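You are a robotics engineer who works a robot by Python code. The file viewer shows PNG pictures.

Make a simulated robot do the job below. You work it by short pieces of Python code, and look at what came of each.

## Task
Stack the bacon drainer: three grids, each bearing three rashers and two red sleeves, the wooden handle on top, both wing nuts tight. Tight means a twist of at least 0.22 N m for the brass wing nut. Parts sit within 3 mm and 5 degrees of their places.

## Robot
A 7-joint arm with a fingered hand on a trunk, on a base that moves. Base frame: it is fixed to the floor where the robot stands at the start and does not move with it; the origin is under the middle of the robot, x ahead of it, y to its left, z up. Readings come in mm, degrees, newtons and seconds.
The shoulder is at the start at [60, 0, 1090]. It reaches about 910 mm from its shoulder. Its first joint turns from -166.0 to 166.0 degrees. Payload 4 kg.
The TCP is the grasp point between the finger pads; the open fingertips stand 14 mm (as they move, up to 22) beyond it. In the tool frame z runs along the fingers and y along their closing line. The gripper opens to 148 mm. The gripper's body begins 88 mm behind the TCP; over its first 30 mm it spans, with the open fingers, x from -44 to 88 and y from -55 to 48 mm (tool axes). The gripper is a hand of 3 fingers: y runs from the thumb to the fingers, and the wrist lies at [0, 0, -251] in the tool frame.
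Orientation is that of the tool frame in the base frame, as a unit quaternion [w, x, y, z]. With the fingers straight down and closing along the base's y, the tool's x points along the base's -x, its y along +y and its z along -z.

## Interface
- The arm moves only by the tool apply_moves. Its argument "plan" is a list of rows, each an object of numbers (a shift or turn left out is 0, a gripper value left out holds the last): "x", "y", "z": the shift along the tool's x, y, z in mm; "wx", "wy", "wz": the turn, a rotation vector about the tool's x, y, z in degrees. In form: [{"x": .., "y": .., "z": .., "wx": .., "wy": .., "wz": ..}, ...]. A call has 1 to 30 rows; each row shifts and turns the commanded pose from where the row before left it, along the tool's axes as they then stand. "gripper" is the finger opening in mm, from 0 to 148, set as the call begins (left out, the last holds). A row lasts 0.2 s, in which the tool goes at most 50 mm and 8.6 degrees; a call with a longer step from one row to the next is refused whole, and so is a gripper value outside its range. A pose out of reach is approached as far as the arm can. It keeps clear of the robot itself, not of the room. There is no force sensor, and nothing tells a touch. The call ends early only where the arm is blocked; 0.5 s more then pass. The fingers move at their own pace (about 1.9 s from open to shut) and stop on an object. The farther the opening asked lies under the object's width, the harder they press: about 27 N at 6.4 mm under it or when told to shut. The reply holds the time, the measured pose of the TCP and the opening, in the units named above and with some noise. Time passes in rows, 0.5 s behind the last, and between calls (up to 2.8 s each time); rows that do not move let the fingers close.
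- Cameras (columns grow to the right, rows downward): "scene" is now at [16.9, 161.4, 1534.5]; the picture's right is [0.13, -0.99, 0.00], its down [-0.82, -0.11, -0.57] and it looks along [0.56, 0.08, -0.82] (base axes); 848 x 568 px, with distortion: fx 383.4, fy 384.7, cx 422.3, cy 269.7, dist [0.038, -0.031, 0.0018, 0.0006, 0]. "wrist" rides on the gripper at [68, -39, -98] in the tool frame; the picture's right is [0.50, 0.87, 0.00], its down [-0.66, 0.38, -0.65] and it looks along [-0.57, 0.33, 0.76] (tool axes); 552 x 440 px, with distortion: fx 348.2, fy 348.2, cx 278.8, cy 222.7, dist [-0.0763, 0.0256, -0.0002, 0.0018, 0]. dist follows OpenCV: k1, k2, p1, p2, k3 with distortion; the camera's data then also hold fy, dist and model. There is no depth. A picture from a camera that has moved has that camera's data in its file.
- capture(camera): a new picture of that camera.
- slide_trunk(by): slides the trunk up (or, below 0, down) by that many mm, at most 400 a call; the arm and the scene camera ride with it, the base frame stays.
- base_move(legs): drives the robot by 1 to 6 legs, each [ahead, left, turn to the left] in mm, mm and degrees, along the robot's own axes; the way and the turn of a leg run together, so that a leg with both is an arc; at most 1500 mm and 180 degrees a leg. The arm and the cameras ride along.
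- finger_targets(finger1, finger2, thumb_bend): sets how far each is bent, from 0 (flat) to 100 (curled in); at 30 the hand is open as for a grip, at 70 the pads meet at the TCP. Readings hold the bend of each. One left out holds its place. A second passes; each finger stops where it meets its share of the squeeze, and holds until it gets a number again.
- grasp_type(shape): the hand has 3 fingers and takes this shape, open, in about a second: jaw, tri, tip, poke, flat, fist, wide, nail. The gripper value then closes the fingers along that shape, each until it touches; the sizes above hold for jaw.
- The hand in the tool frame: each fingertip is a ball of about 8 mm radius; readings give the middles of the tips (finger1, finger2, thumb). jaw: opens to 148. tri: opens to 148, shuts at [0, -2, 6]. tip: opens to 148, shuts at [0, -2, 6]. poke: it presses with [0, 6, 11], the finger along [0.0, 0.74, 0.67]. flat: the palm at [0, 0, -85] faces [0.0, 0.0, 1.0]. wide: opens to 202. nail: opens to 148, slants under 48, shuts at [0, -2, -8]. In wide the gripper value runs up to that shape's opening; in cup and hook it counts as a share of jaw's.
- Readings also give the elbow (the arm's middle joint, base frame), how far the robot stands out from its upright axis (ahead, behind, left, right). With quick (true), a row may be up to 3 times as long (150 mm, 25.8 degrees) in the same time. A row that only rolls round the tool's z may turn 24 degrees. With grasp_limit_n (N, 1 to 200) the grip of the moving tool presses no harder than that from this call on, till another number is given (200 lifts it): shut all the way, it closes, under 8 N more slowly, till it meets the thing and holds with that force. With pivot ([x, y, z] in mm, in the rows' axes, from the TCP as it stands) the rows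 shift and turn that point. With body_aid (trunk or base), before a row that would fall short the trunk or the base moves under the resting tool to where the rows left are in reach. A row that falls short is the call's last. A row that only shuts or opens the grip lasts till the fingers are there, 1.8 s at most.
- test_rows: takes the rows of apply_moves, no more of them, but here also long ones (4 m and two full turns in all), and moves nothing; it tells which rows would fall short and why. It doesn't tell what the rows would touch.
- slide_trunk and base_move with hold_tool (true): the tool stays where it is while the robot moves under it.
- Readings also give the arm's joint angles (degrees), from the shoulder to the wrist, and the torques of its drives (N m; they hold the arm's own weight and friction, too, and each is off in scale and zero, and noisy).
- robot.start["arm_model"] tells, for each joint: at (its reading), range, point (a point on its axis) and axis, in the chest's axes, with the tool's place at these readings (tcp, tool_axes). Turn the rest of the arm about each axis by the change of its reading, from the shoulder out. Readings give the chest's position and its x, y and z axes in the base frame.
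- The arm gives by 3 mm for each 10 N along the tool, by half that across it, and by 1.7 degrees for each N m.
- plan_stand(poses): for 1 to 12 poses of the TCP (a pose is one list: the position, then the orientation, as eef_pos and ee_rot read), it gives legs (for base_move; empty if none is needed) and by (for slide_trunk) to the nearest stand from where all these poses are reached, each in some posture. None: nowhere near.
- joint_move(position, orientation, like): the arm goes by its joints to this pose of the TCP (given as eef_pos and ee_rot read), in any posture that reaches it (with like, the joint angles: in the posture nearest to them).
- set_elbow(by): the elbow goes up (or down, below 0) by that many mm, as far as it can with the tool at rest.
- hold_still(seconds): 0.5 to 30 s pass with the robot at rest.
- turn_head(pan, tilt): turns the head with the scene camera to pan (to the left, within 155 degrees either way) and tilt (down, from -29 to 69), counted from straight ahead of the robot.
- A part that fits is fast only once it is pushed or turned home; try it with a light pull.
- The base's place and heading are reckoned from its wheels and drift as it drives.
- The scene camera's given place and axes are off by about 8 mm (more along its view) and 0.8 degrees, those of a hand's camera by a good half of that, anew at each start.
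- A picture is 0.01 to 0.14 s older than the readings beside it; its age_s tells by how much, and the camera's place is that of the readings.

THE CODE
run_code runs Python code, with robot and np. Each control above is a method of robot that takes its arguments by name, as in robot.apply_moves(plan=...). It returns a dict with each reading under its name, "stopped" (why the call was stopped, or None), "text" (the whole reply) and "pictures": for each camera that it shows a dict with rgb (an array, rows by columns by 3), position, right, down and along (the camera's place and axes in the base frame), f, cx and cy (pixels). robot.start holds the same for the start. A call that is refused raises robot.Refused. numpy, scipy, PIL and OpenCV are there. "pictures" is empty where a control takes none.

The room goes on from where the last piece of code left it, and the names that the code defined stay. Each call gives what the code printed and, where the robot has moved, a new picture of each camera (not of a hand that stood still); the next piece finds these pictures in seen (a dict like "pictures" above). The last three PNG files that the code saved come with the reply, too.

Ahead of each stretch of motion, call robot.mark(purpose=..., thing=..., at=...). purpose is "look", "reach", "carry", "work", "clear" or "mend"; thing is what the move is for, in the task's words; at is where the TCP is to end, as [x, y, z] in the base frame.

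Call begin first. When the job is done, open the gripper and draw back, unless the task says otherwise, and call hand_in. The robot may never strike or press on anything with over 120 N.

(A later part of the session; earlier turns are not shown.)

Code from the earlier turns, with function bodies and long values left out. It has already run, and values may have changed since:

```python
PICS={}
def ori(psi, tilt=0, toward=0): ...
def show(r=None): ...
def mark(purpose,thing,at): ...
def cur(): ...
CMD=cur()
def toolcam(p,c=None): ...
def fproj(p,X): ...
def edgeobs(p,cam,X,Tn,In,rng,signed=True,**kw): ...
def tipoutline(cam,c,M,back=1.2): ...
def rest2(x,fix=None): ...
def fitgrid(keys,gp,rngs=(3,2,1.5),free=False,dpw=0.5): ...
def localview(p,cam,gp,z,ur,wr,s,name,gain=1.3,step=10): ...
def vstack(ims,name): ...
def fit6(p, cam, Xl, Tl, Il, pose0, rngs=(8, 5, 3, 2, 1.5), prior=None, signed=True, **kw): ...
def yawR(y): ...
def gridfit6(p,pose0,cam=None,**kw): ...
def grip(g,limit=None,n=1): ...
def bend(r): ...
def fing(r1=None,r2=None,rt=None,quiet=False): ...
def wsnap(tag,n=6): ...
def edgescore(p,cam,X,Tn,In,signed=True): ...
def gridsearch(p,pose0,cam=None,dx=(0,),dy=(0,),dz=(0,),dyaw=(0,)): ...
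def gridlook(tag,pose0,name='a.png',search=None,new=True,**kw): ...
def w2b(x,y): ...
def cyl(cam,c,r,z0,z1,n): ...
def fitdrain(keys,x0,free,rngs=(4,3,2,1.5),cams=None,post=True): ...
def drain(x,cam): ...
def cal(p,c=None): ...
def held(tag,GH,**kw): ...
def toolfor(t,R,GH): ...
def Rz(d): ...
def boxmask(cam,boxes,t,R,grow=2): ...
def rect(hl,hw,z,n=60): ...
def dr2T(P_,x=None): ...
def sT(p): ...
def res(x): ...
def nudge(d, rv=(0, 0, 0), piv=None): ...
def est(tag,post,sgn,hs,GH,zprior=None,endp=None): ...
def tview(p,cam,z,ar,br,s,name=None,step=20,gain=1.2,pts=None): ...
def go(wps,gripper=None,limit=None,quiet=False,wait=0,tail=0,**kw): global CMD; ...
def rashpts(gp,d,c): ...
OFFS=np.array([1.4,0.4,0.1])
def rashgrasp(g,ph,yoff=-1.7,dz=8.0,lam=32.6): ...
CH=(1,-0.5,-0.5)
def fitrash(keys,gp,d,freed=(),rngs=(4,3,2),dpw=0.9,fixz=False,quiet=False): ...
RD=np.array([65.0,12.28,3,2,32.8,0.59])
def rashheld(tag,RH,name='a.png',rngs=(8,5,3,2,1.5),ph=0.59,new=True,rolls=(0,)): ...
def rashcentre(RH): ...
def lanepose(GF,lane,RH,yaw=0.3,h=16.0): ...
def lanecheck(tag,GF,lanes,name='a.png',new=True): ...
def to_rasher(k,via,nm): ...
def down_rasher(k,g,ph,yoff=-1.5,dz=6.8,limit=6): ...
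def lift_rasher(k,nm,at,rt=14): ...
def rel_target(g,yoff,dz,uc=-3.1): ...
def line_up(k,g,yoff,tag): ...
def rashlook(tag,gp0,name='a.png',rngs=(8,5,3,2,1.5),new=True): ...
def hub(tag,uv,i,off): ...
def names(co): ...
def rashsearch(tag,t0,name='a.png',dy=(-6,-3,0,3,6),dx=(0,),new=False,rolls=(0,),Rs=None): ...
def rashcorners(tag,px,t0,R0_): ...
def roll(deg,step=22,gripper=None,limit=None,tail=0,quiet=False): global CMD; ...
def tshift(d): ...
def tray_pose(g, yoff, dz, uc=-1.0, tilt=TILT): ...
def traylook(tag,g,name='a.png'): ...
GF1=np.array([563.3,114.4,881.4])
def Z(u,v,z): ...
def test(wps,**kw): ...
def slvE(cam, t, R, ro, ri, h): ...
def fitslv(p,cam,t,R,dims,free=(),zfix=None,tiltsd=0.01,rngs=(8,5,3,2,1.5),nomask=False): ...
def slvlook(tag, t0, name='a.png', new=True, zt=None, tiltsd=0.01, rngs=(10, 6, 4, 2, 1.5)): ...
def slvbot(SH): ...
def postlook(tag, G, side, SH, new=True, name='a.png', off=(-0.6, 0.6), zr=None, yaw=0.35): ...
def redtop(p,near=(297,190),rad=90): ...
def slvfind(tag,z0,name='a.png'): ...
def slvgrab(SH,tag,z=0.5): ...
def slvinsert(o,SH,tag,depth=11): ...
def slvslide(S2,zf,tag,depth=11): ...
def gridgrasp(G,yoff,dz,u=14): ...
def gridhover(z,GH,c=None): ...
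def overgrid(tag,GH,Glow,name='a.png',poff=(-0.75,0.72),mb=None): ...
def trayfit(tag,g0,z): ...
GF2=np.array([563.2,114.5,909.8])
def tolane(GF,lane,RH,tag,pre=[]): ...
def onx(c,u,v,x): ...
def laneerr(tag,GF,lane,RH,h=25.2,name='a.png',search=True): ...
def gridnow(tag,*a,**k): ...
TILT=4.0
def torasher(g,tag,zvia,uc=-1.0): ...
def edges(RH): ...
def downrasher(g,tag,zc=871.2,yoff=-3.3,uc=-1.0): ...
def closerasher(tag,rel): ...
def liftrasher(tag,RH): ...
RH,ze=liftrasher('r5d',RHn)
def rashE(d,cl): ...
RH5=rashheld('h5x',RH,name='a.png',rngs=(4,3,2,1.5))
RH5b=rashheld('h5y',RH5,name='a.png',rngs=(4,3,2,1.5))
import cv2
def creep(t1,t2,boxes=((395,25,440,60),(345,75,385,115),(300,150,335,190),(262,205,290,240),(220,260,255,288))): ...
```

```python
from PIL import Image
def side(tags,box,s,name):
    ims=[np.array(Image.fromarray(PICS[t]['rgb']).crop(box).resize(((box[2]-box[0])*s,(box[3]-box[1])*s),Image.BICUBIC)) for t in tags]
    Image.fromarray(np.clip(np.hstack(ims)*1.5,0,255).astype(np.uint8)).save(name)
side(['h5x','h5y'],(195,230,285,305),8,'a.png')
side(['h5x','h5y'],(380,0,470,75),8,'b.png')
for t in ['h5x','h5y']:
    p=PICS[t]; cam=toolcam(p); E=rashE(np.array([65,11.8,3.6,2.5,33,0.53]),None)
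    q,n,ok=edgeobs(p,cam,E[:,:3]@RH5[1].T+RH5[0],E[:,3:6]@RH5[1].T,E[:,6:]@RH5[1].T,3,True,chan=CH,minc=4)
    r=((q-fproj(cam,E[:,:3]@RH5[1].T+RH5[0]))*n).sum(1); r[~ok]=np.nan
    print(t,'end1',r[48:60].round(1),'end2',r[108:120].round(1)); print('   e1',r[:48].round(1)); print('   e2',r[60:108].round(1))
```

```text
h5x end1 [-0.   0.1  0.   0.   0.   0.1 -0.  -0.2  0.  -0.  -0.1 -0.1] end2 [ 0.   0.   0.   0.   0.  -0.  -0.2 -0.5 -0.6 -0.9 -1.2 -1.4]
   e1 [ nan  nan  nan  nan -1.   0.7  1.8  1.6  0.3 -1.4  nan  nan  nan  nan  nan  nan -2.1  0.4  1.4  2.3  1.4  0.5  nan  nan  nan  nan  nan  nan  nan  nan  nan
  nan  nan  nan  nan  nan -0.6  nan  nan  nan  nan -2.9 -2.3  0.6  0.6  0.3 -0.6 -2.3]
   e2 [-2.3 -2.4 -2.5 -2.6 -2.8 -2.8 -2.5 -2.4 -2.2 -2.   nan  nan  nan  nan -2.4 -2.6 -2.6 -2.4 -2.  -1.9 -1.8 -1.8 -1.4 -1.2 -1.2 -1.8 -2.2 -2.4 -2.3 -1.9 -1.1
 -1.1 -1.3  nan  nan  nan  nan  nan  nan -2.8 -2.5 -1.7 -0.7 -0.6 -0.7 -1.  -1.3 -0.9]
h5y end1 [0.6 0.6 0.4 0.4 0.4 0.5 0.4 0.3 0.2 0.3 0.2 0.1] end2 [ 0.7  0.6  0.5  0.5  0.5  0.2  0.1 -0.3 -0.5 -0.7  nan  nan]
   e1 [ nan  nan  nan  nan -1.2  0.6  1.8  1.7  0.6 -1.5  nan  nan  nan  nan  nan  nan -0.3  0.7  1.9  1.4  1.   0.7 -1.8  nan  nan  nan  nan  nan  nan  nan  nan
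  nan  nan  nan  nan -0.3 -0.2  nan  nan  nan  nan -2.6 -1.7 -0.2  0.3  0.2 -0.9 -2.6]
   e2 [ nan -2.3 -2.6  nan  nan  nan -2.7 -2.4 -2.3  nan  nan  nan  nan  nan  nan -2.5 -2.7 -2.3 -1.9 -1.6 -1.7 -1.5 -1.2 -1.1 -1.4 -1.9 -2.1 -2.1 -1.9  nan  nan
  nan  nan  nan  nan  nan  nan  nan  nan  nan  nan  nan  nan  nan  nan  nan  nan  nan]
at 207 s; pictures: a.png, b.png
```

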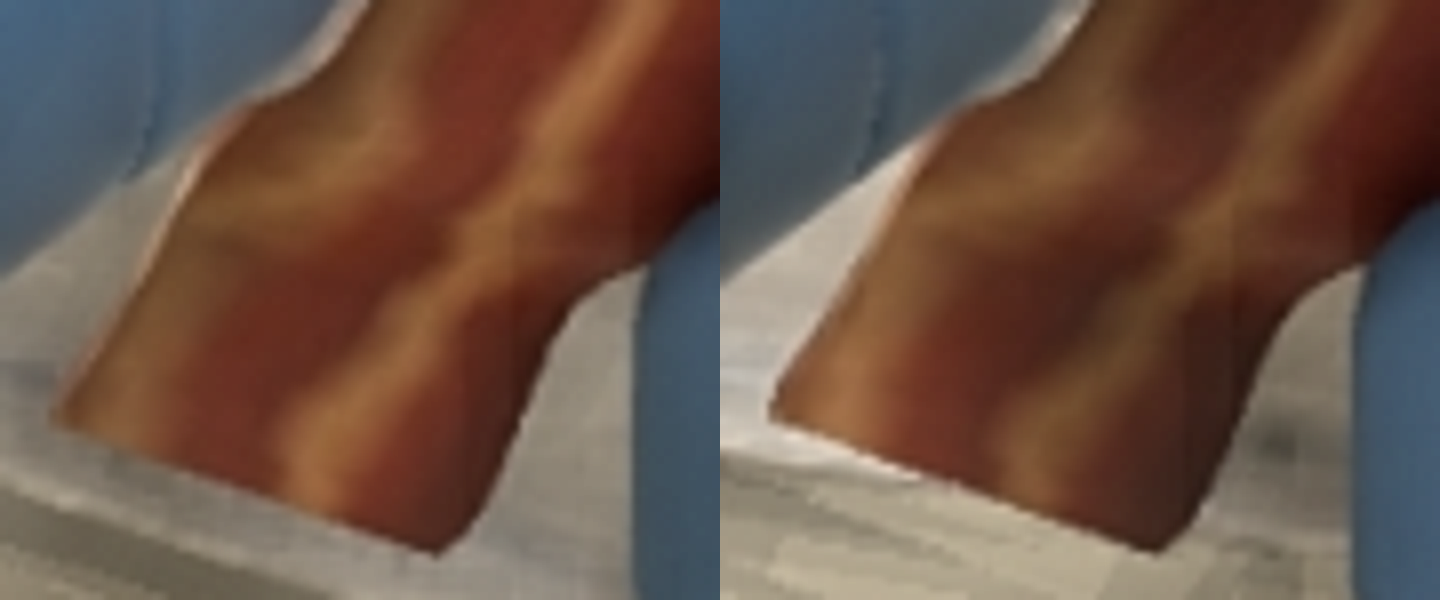

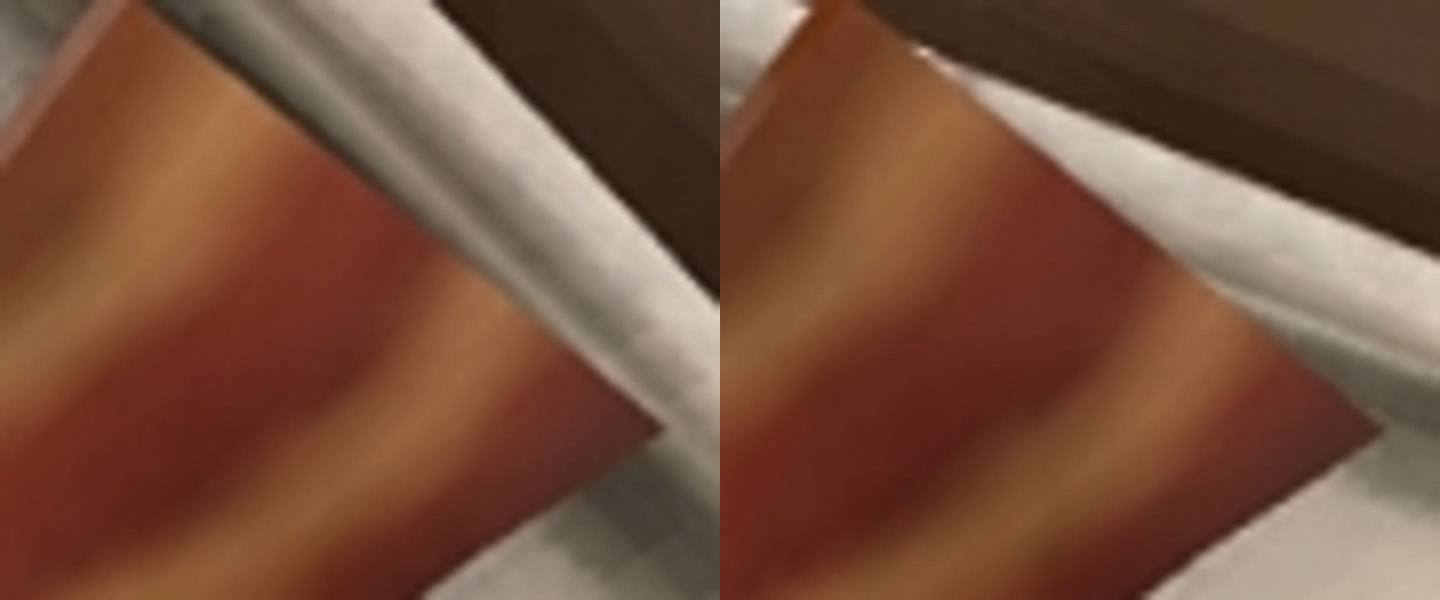

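```python
RH=(RH5b[0]-[0,1.0,0.3],RH5b[1])
RH,t,e=tolane(GF2,0,RH,'p5',pre=[(np.array([480,300,950.]),ori(40),38)])
print(e); edges(RH)
```

```text
t 210.2 T [560.28 113.46 946.6 ] psi 89.42 zax [0.0012, -0.0016, -1.0] gap 31.2 stop None
   q [11.7, 14.1, -15.6, 123.5, 5.3, 43.1, -31.7] tq [0.5, -11.33, -0.11, -5.94, 0.01, 0.05, -0.04] elbow [ 437.59  -99.99 1408.4 ] tips [[28.1, 18.8, 6.6], [-29.0, 18.8, 6.3], [0.5, -18.0, 11.1]]
   rows 16 camTCP [560.93 113.56 945.54] err [ 0.82  1.34 -0.16] rot err [-0.02 -0.22  0.06]
rasher in tool [-1.75  2.94 14.72] axis [-1.0, -0.012, -0.002] roll 3.5 inl 48 {'med': 0.29360600924863683, 'n': 74, 'sd': array([0.04, 0.13, 0.39, 1.01, 0.39, 0.16])}
grid (command frame) [562.   115.61 910.43] yaw 0.42 {'med': 0.15369967299558585, 'n': 94, 'sd': array([0.07, 0.04, 0.13, 0.14, 0.08, 0.07])}
  rasher in grid [ 1.4  -0.22 35.37] yaw -0.45
[ 1.23 -0.28 10.18]
   finger-side edge [27.85 15.28 15.5 ] [-28.15  14.6   15.41] thumb-side [ 0.15 -9.02 13.99]
at 210 s; pictures: scene, wrist, a.png
```

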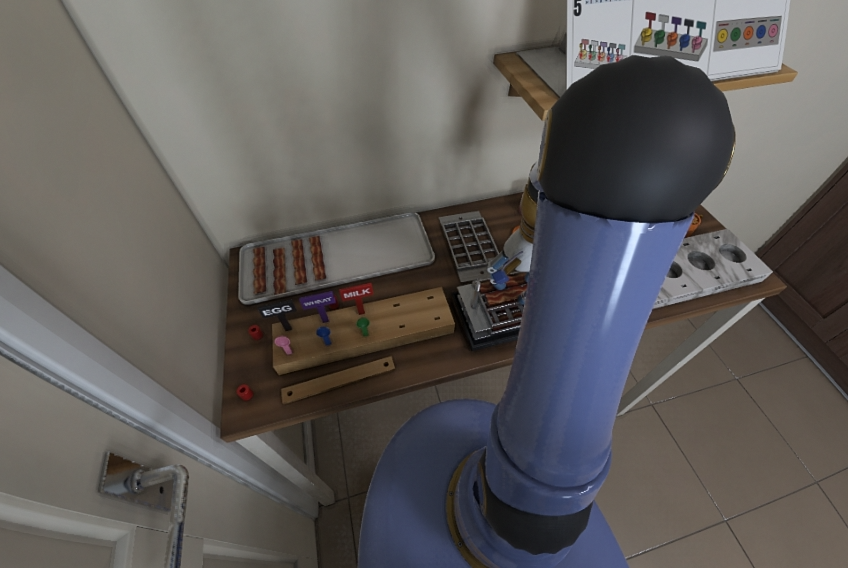

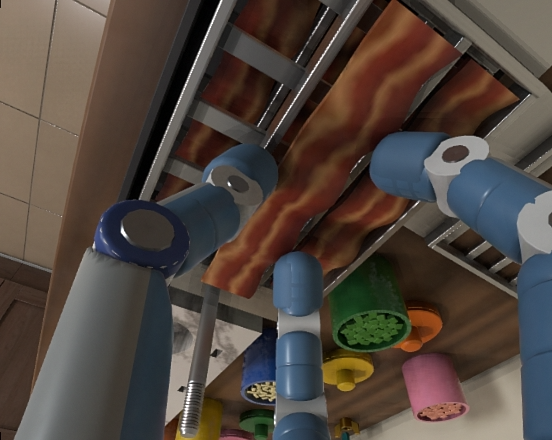

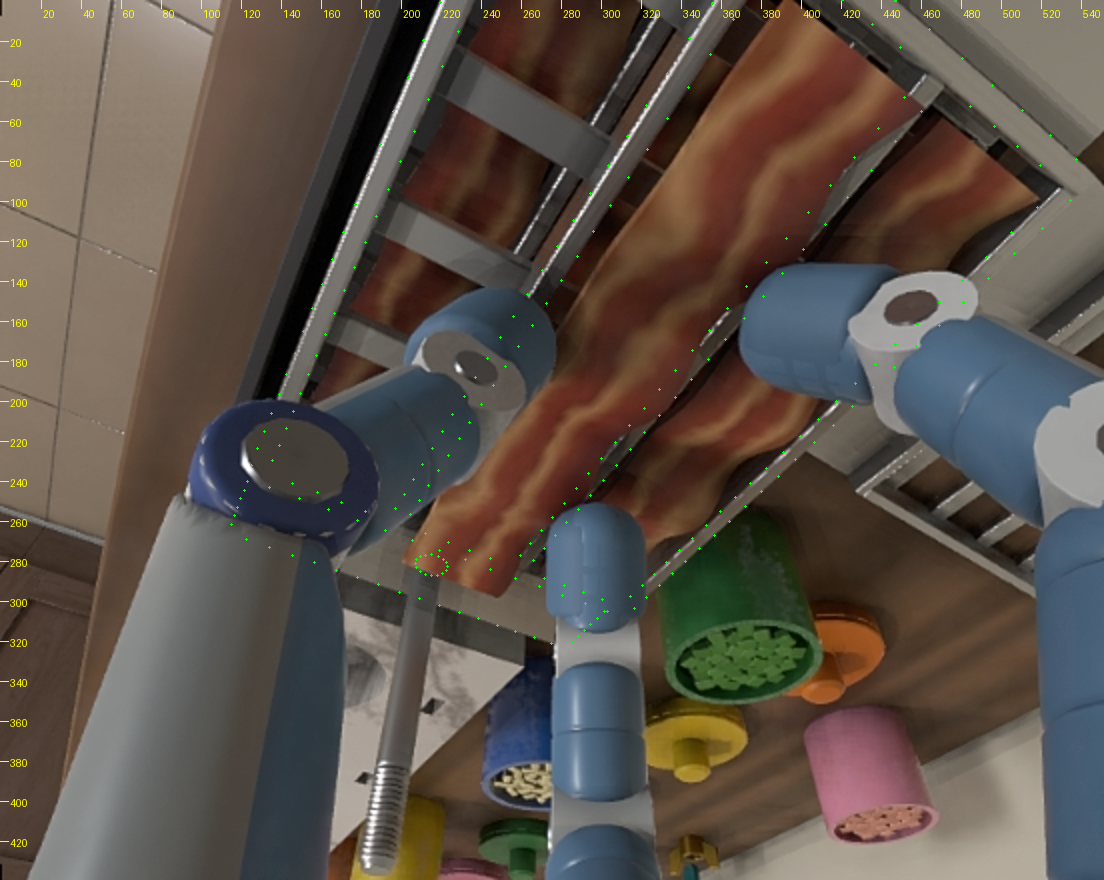

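```python
p_,R_=nudge([-1.2,0.6,-5.2],rv=(0,0,0.4))
go([(p_,R_,3)],tail=1)
RH,t,e=laneerr('p5b',t,0,RH,h=29.5,search=False)
```

```text
t 211.2 T [558.56 112.91 941.4 ] psi 88.85 zax [0.0021, -0.006, -1.0] gap 31.2 stop None
   q [11.8, 14.7, -15.3, 123.9, 5.5, 42.2, -32.2] tq [0.66, -10.93, -0.04, -5.8, -0.01, 0.01, -0.07] elbow [ 437.29  -96.68 1407.8 ] tips [[28.1, 18.8, 6.6], [-29.0, 18.8, 6.3], [0.5, -18.0, 11.1]]
   rows 5 camTCP [559.11 112.59 940.02] err [ 0.19 -0.23 -0.48] rot err [-0.13 -0.1   0.2 ]
Traceback (most recent call last):
  File "code158", line 3, in <module>
    RH,t,e=laneerr('p5b',t,0,RH,h=29.5,search=False)
           ~~~~~~~^^^^^^^^^^^^^^^^^^^^^^^^^^^^^^^^^^
  File "code142", line 3, in laneerr
    t,yw=gridnow(tag,GF,RH,name=name); tp,Rt=PICS[tag]['tp']; e=Rz(yw).T@(tp+Rt@rashcentre(RH)-t)-[0,34*lane,h]; print('error',e)
         ~~~~~~~^^^^^^^^^^^^^^^^^^^^^
  File "code143", line 3, in gridnow
    p=PICS[tag]; gray(p); fm=p['fm'].copy(); r=_gridnow(tag,*a,**k); p['fm']=fm; return r
      ~~~~^^^^^
KeyError: 'p5b'
at 211 s; pictures: scene, wrist
```

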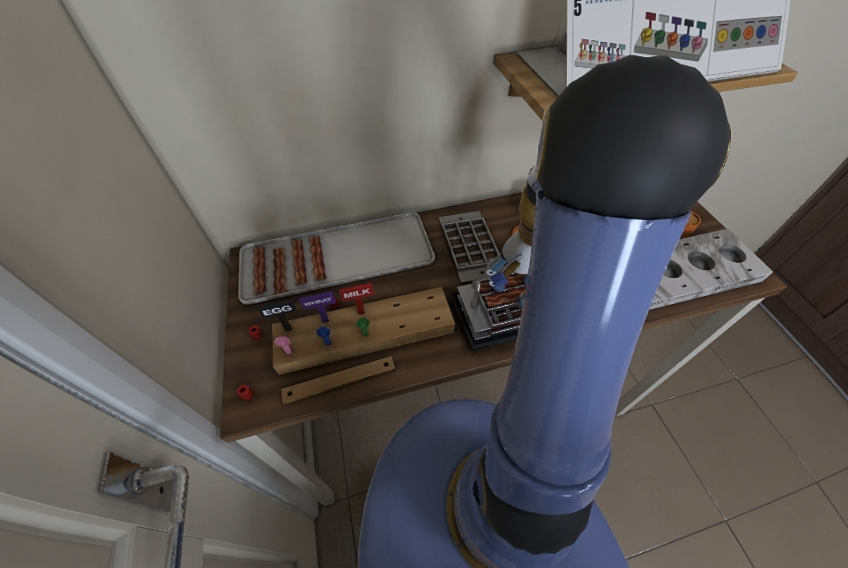

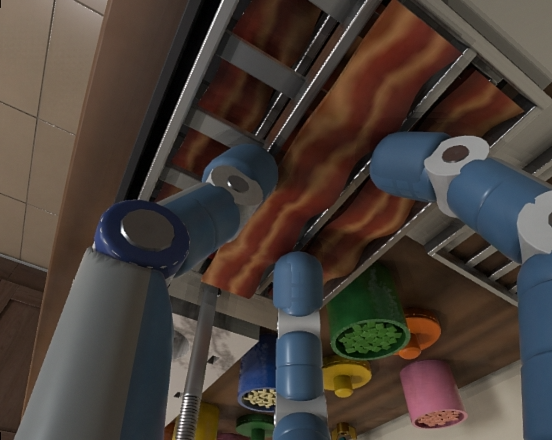

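```python
wsnap('p5b'); RH,t,e=laneerr('p5b',t,0,RH,h=29.5,search=False)
```

```text
grid (command frame) [562.22 116.44 910.51] yaw 0.44 {'med': 0.1631212800550034, 'n': 94, 'sd': array([0.05, 0.04, 0.12, 0.13, 0.07, 0.07])}
  rasher in grid [-0.16 -0.53 30.09] yaw 0.07
error [-0.22 -0.48  0.59]
at 211 s; pictures: a.png
```

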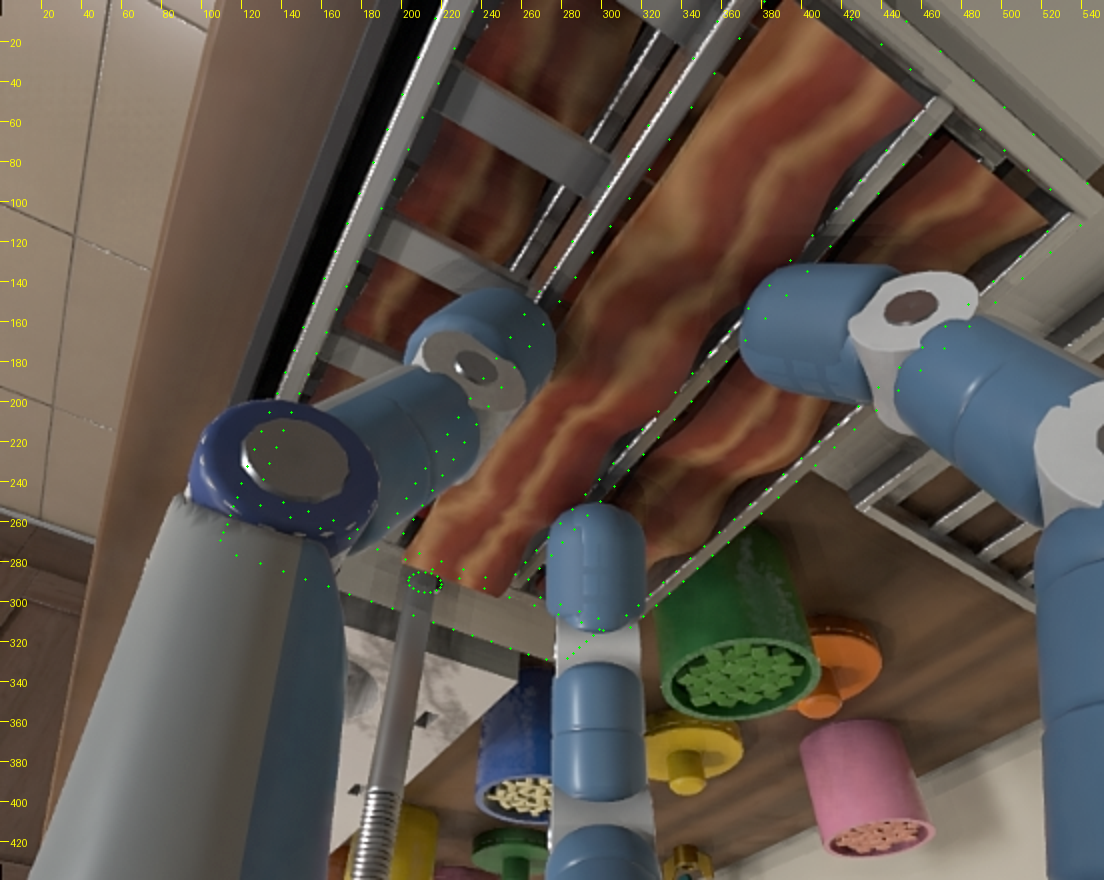

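```python
mark('clear','rasher',CMD[0]+[0,0,16])
fing(52,52,23)
t,yw=lanecheck('p5c',t,(0,1))
```

```text
t 212.5 T [558.66 112.89 941.5 ] psi 88.85 zax [0.0021, -0.006, -1.0] gap 53.3 stop None
   q [11.8, 14.7, -15.3, 123.9, 5.5, 42.2, -32.2] tq [0.42, -11.18, -0.11, -5.57, 0.02, -0.03, -0.03] elbow [ 437.29  -96.68 1407.8 ] tips [[45.5, 26.1, 7.2], [-45.5, 26.0, 6.1], [-0.8, -25.5, 7.1]]
   bend [46.0, 46.0, 61.0] camTCP [559.31 112.54 940.03] err [ 0.39 -0.28 -0.47] rot err [-0.12 -0.09  0.18]
grid (command frame) [562.01 116.39 910.4 ] yaw 0.36 {'med': 0.10613321726027153, 'n': 189, 'sd': array([0.06, 0.03, 0.07, 0.07, 0.06, 0.04])}
lane 0 offset [ 0.06 -1.09  0.  ] yaw 0.34 inl 64 | free z [ 0.04 -1.31  0.39]
lane 1 offset [0.5  1.88 0.  ] yaw -0.18 inl 47 | free z [0.5  1.72 0.15]
at 212 s; pictures: scene, wrist, a.png
```

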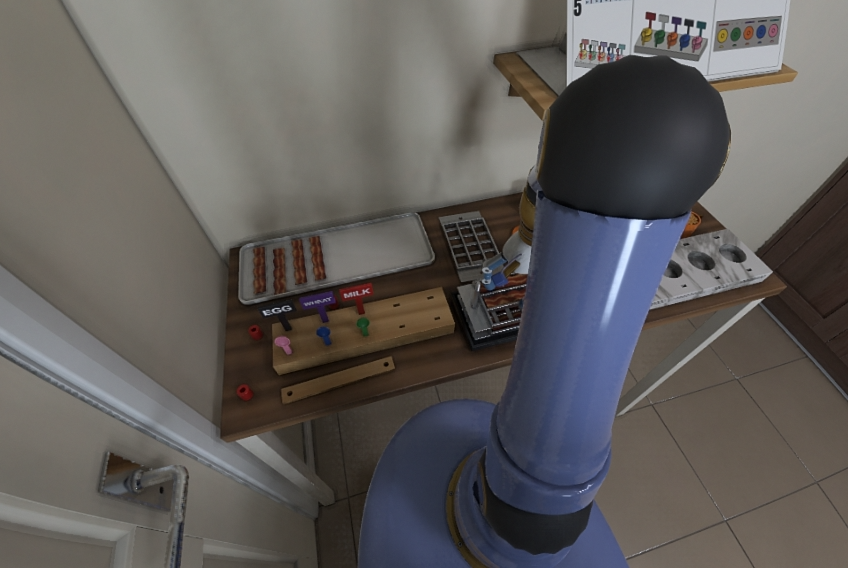

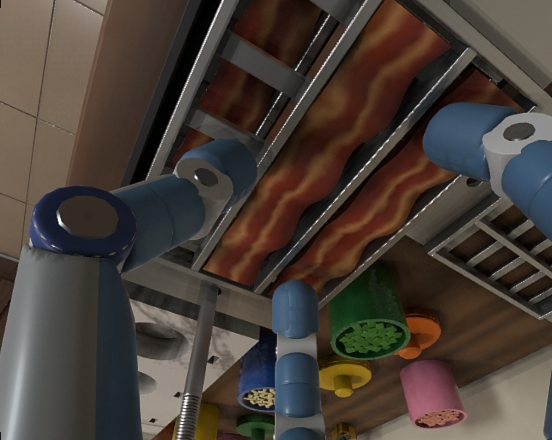

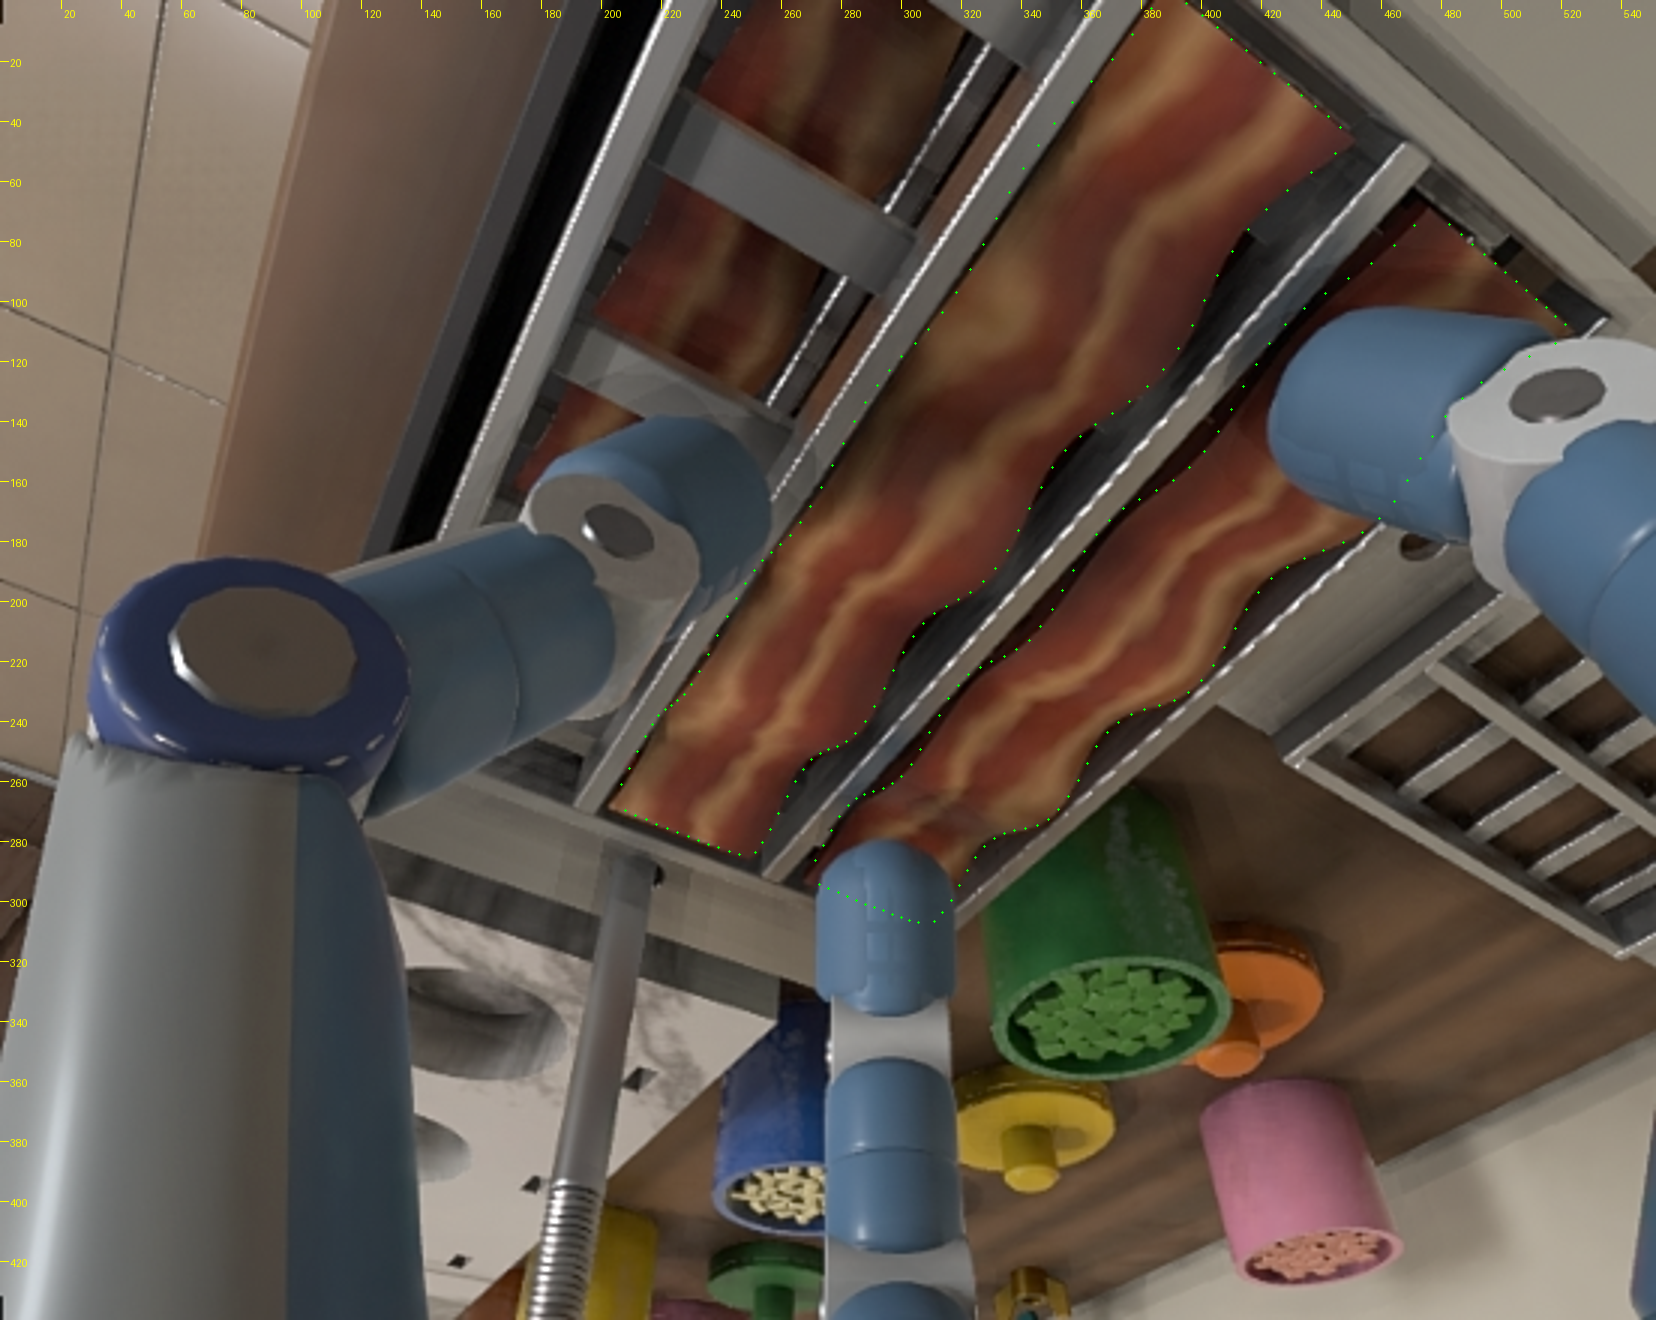

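```python
import linecache
ks=[k for k in linecache.cache if k.startswith('code')]
ks.sort(key=lambda k:int(k[4:]))
print(ks[-20:])
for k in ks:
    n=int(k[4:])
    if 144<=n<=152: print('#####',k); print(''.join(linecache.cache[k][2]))
print(list(PICS)[-14:])
```

```text
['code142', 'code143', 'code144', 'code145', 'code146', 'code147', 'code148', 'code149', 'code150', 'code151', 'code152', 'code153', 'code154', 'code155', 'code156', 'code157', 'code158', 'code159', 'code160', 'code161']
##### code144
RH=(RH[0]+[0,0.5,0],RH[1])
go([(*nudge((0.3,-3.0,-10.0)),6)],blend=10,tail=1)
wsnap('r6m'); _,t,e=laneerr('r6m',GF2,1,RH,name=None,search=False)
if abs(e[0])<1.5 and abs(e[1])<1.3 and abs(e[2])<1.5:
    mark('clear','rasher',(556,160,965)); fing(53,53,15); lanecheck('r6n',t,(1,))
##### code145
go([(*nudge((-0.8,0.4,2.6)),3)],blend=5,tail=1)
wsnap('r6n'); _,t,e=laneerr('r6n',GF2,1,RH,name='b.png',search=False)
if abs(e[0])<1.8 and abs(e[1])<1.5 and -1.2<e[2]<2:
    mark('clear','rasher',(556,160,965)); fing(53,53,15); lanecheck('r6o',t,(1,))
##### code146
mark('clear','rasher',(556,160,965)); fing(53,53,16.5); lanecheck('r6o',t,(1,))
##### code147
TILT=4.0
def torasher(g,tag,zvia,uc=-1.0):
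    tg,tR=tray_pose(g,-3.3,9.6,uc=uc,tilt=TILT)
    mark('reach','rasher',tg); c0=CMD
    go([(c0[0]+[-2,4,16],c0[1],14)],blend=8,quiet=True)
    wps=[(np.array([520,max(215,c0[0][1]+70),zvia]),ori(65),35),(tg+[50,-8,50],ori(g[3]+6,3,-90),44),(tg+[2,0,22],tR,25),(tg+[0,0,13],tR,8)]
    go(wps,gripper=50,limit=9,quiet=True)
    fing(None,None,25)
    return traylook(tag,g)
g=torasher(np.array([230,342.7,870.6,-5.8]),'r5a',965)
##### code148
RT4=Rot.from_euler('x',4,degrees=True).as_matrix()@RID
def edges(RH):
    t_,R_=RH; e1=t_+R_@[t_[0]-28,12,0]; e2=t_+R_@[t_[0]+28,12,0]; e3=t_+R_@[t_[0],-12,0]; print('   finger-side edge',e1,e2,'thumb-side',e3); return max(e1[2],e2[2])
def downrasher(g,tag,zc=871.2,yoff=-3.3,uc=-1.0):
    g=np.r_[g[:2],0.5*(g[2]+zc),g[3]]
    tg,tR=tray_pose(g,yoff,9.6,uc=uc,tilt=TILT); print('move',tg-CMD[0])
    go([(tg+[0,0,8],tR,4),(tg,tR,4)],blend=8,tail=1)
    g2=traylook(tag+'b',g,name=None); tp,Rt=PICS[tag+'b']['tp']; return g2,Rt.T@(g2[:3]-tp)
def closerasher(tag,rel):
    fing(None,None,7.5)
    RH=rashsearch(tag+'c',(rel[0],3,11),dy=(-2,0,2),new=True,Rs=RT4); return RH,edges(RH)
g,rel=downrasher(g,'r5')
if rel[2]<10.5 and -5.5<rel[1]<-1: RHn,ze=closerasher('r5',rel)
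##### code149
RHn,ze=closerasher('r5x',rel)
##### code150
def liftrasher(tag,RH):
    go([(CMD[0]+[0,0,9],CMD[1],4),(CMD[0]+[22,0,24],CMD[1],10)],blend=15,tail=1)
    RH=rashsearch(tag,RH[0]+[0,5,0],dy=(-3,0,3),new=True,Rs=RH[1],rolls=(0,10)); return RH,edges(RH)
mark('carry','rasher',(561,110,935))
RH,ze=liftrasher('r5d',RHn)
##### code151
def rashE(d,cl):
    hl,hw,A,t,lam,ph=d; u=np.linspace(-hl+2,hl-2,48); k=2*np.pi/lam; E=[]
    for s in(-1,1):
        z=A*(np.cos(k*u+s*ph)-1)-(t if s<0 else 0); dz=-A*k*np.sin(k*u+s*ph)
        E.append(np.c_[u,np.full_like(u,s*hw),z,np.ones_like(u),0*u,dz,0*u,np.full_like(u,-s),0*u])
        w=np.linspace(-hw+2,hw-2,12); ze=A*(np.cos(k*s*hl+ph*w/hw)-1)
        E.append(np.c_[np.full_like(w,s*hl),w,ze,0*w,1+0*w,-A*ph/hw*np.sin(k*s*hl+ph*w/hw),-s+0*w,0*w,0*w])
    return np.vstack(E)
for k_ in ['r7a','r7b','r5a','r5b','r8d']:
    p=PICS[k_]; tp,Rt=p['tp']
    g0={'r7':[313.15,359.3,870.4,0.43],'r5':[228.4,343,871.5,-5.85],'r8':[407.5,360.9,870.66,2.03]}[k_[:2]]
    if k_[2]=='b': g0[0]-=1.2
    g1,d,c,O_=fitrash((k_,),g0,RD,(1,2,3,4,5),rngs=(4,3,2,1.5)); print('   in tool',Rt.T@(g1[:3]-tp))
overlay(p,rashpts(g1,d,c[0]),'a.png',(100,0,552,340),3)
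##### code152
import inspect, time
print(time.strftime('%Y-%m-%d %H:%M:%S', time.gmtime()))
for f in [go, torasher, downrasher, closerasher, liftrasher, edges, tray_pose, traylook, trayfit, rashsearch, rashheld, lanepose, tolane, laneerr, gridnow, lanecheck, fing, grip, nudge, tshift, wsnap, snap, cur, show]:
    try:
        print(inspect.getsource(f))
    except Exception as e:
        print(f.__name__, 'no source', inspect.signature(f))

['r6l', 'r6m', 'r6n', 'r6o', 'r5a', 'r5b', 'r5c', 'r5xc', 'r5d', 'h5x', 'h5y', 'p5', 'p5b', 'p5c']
at 212 s; pictures: none, as the robot has not moved
```

```python
import re
src=None
for k in ks:
    s=''.join(linecache.cache[k][2])
    if 'def rashE' in s and int(k[4:])<151: src=s; kk=k
m=re.search(r'def rashE.*?return [^\n]*\n',src,re.S); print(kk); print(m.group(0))
rashE_new=rashE
exec(m.group(0).replace('def rashE','def rashE_old'))
RDn=np.array([65,11.8,3.6,2.5,33,0.53])
for nm,f,d_ in [('old',rashE_old,RD),('new',rashE_new,RD),('new,RDn',rashE_new,RDn)]:
    rashE=f
    for k_ in ['r5a','r5b','r7a','r7b']:
        p=PICS[k_]; tp,Rt=p['tp']
        g0={'r7':[313.15,359.3,870.4,0.43],'r5':[228.4,343,871.5,-5.85]}[k_[:2]]
        g1,d,c,O_=fitrash((k_,),np.array(g0),d_,(),rngs=(5,4,3,2,1.5),quiet=True)
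        q,n,ok=O_[0]; s=(np.abs(((rashpts(g1,d,c[0])-q)*n).sum(1))[ok]<0.7).sum()
        print(nm,k_,g1,'in tool',Rt.T@(g1[:3]-tp),s)
rashE=rashE_new
```

```text
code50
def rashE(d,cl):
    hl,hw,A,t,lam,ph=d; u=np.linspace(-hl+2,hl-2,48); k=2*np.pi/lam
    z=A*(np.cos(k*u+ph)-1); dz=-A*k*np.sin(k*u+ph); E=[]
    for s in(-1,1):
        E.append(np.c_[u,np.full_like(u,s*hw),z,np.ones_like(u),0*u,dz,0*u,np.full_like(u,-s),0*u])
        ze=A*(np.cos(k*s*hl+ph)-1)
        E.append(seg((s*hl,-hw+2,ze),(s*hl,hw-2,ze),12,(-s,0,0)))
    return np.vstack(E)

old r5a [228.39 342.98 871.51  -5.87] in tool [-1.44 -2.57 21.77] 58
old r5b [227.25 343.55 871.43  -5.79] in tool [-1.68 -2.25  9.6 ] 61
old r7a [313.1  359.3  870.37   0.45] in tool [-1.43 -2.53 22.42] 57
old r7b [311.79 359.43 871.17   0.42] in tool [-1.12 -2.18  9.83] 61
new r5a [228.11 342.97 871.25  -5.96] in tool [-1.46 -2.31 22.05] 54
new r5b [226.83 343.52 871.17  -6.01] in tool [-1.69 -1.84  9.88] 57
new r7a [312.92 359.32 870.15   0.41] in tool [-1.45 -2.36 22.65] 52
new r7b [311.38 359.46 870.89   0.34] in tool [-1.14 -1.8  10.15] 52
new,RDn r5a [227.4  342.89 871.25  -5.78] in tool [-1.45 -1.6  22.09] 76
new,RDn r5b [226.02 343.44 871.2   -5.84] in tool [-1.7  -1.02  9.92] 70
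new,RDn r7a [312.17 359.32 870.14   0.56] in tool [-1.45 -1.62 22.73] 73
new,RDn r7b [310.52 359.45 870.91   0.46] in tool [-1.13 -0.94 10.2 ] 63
at 212 s; pictures: none, as the robot has not moved
```

```python
print(list(PICS))
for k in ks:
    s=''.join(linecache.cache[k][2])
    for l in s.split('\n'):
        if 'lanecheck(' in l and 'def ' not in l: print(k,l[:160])
```

```text
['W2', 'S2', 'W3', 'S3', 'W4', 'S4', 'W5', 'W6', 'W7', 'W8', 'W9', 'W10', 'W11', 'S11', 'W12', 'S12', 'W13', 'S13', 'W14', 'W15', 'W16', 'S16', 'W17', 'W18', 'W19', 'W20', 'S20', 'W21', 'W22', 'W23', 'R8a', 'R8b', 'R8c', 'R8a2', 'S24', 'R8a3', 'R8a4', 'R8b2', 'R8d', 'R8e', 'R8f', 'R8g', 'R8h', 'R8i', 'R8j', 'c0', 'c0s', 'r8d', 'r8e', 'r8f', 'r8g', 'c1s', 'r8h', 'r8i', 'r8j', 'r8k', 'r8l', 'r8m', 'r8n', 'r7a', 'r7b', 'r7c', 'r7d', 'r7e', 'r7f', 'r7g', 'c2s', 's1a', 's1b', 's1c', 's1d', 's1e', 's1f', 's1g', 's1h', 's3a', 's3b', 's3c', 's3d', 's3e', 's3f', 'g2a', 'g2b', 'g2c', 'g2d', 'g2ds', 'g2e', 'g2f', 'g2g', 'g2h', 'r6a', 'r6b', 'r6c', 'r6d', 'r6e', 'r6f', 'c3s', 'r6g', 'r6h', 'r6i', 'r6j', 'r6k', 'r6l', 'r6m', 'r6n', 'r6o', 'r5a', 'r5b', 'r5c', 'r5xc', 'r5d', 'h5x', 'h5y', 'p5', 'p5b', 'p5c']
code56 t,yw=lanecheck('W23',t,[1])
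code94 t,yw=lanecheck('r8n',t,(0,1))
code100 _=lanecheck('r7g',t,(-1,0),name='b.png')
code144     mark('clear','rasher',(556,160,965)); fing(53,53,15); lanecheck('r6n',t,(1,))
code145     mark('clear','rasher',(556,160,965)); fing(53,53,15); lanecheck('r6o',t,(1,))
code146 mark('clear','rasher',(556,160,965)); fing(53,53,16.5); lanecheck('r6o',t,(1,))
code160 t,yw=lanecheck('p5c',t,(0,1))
at 212 s; pictures: none, as the robot has not moved
```

```python
def lanecheck2(tag,GF,lanes,name='a.png',new=True,keep=False):
    global rashE,RD,CMD
    sv=(rashE,RD,CMD); rashE=rashE_new; RD=RDn
    if not new:
        p=PICS[tag]; CMD=(p['tp'][0]-OFFS,p['tp'][1])
    try: return lanecheck(tag,GF,lanes,name=name,new=new)
    finally: rashE,RD,CMD=sv
rashE=rashE_old
lanecheck2('W23',GF1,(1,),new=False,name=None)
lanecheck2('r8n',GF1,(0,1),new=False,name='b.png')
lanecheck2('r7g',GF1,(-1,0),new=False,name='c.png')
lanecheck2('r6o',GF2,(1,),new=False,name=None)
lanecheck2('p5c',GF2,(0,1),new=False,name='a.png')
```

```text
grid (command frame) [563.34 114.13 880.32] yaw 0.47 {'med': 0.08839461227154835, 'n': 160, 'sd': array([0.18, 0.02, 0.08, 0.12, 0.11, 0.04])}
lane 1 offset [-0.13  0.07  0.  ] yaw -0.22 inl 57 | free z [-0.56 -0.11  0.72]
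grid (command frame) [563.38 113.99 884.6 ] yaw 0.34 {'med': 0.11733070729373243, 'n': 197, 'sd': array([0.06, 0.03, 0.09, 0.1 , 0.07, 0.04])}
lane 0 offset [-0.13  1.39  0.  ] yaw 0.10 inl 62 | free z [-0.24  1.27  0.45]
lane 1 offset [-0.26  0.49  0.  ] yaw -0.22 inl 68 | free z [-0.28  0.26  0.4 ]
grid (command frame) [563.49 114.52 882.76] yaw 0.34 {'med': 0.15296035490268997, 'n': 205, 'sd': array([0.06, 0.05, 0.08, 0.06, 0.07, 0.04])}
lane -1 offset [-0.09  2.28  0.  ] yaw -0.30 inl 73 | free z [-0.11  2.13  0.26]
lane 0 offset [0.45 3.03 0.  ] yaw 0.28 inl 43 | free z [0.45 2.78 0.32]
grid (command frame) [562.28 115.34 911.21] yaw 0.29 {'med': 0.13893594033581982, 'n': 162, 'sd': array([0.07, 0.02, 0.06, 0.08, 0.05, 0.03])}
lane 1 offset [0.47 2.21 0.  ] yaw -0.06 inl 73 | free z [0.46 1.93 0.52]
grid (command frame) [562.01 116.39 910.4 ] yaw 0.36 {'med': 0.10853560907477822, 'n': 189, 'sd': array([0.06, 0.03, 0.07, 0.07, 0.06, 0.04])}
lane 0 offset [ 0.04 -0.27  0.  ] yaw 0.25 inl 73 | free z [ 0.03 -0.45  0.36]
lane 1 offset [0.5  2.62 0.  ] yaw -0.22 inl 51 | free z [0.5  2.2  0.54]
at 212 s; pictures: b.png, c.png, a.png
```

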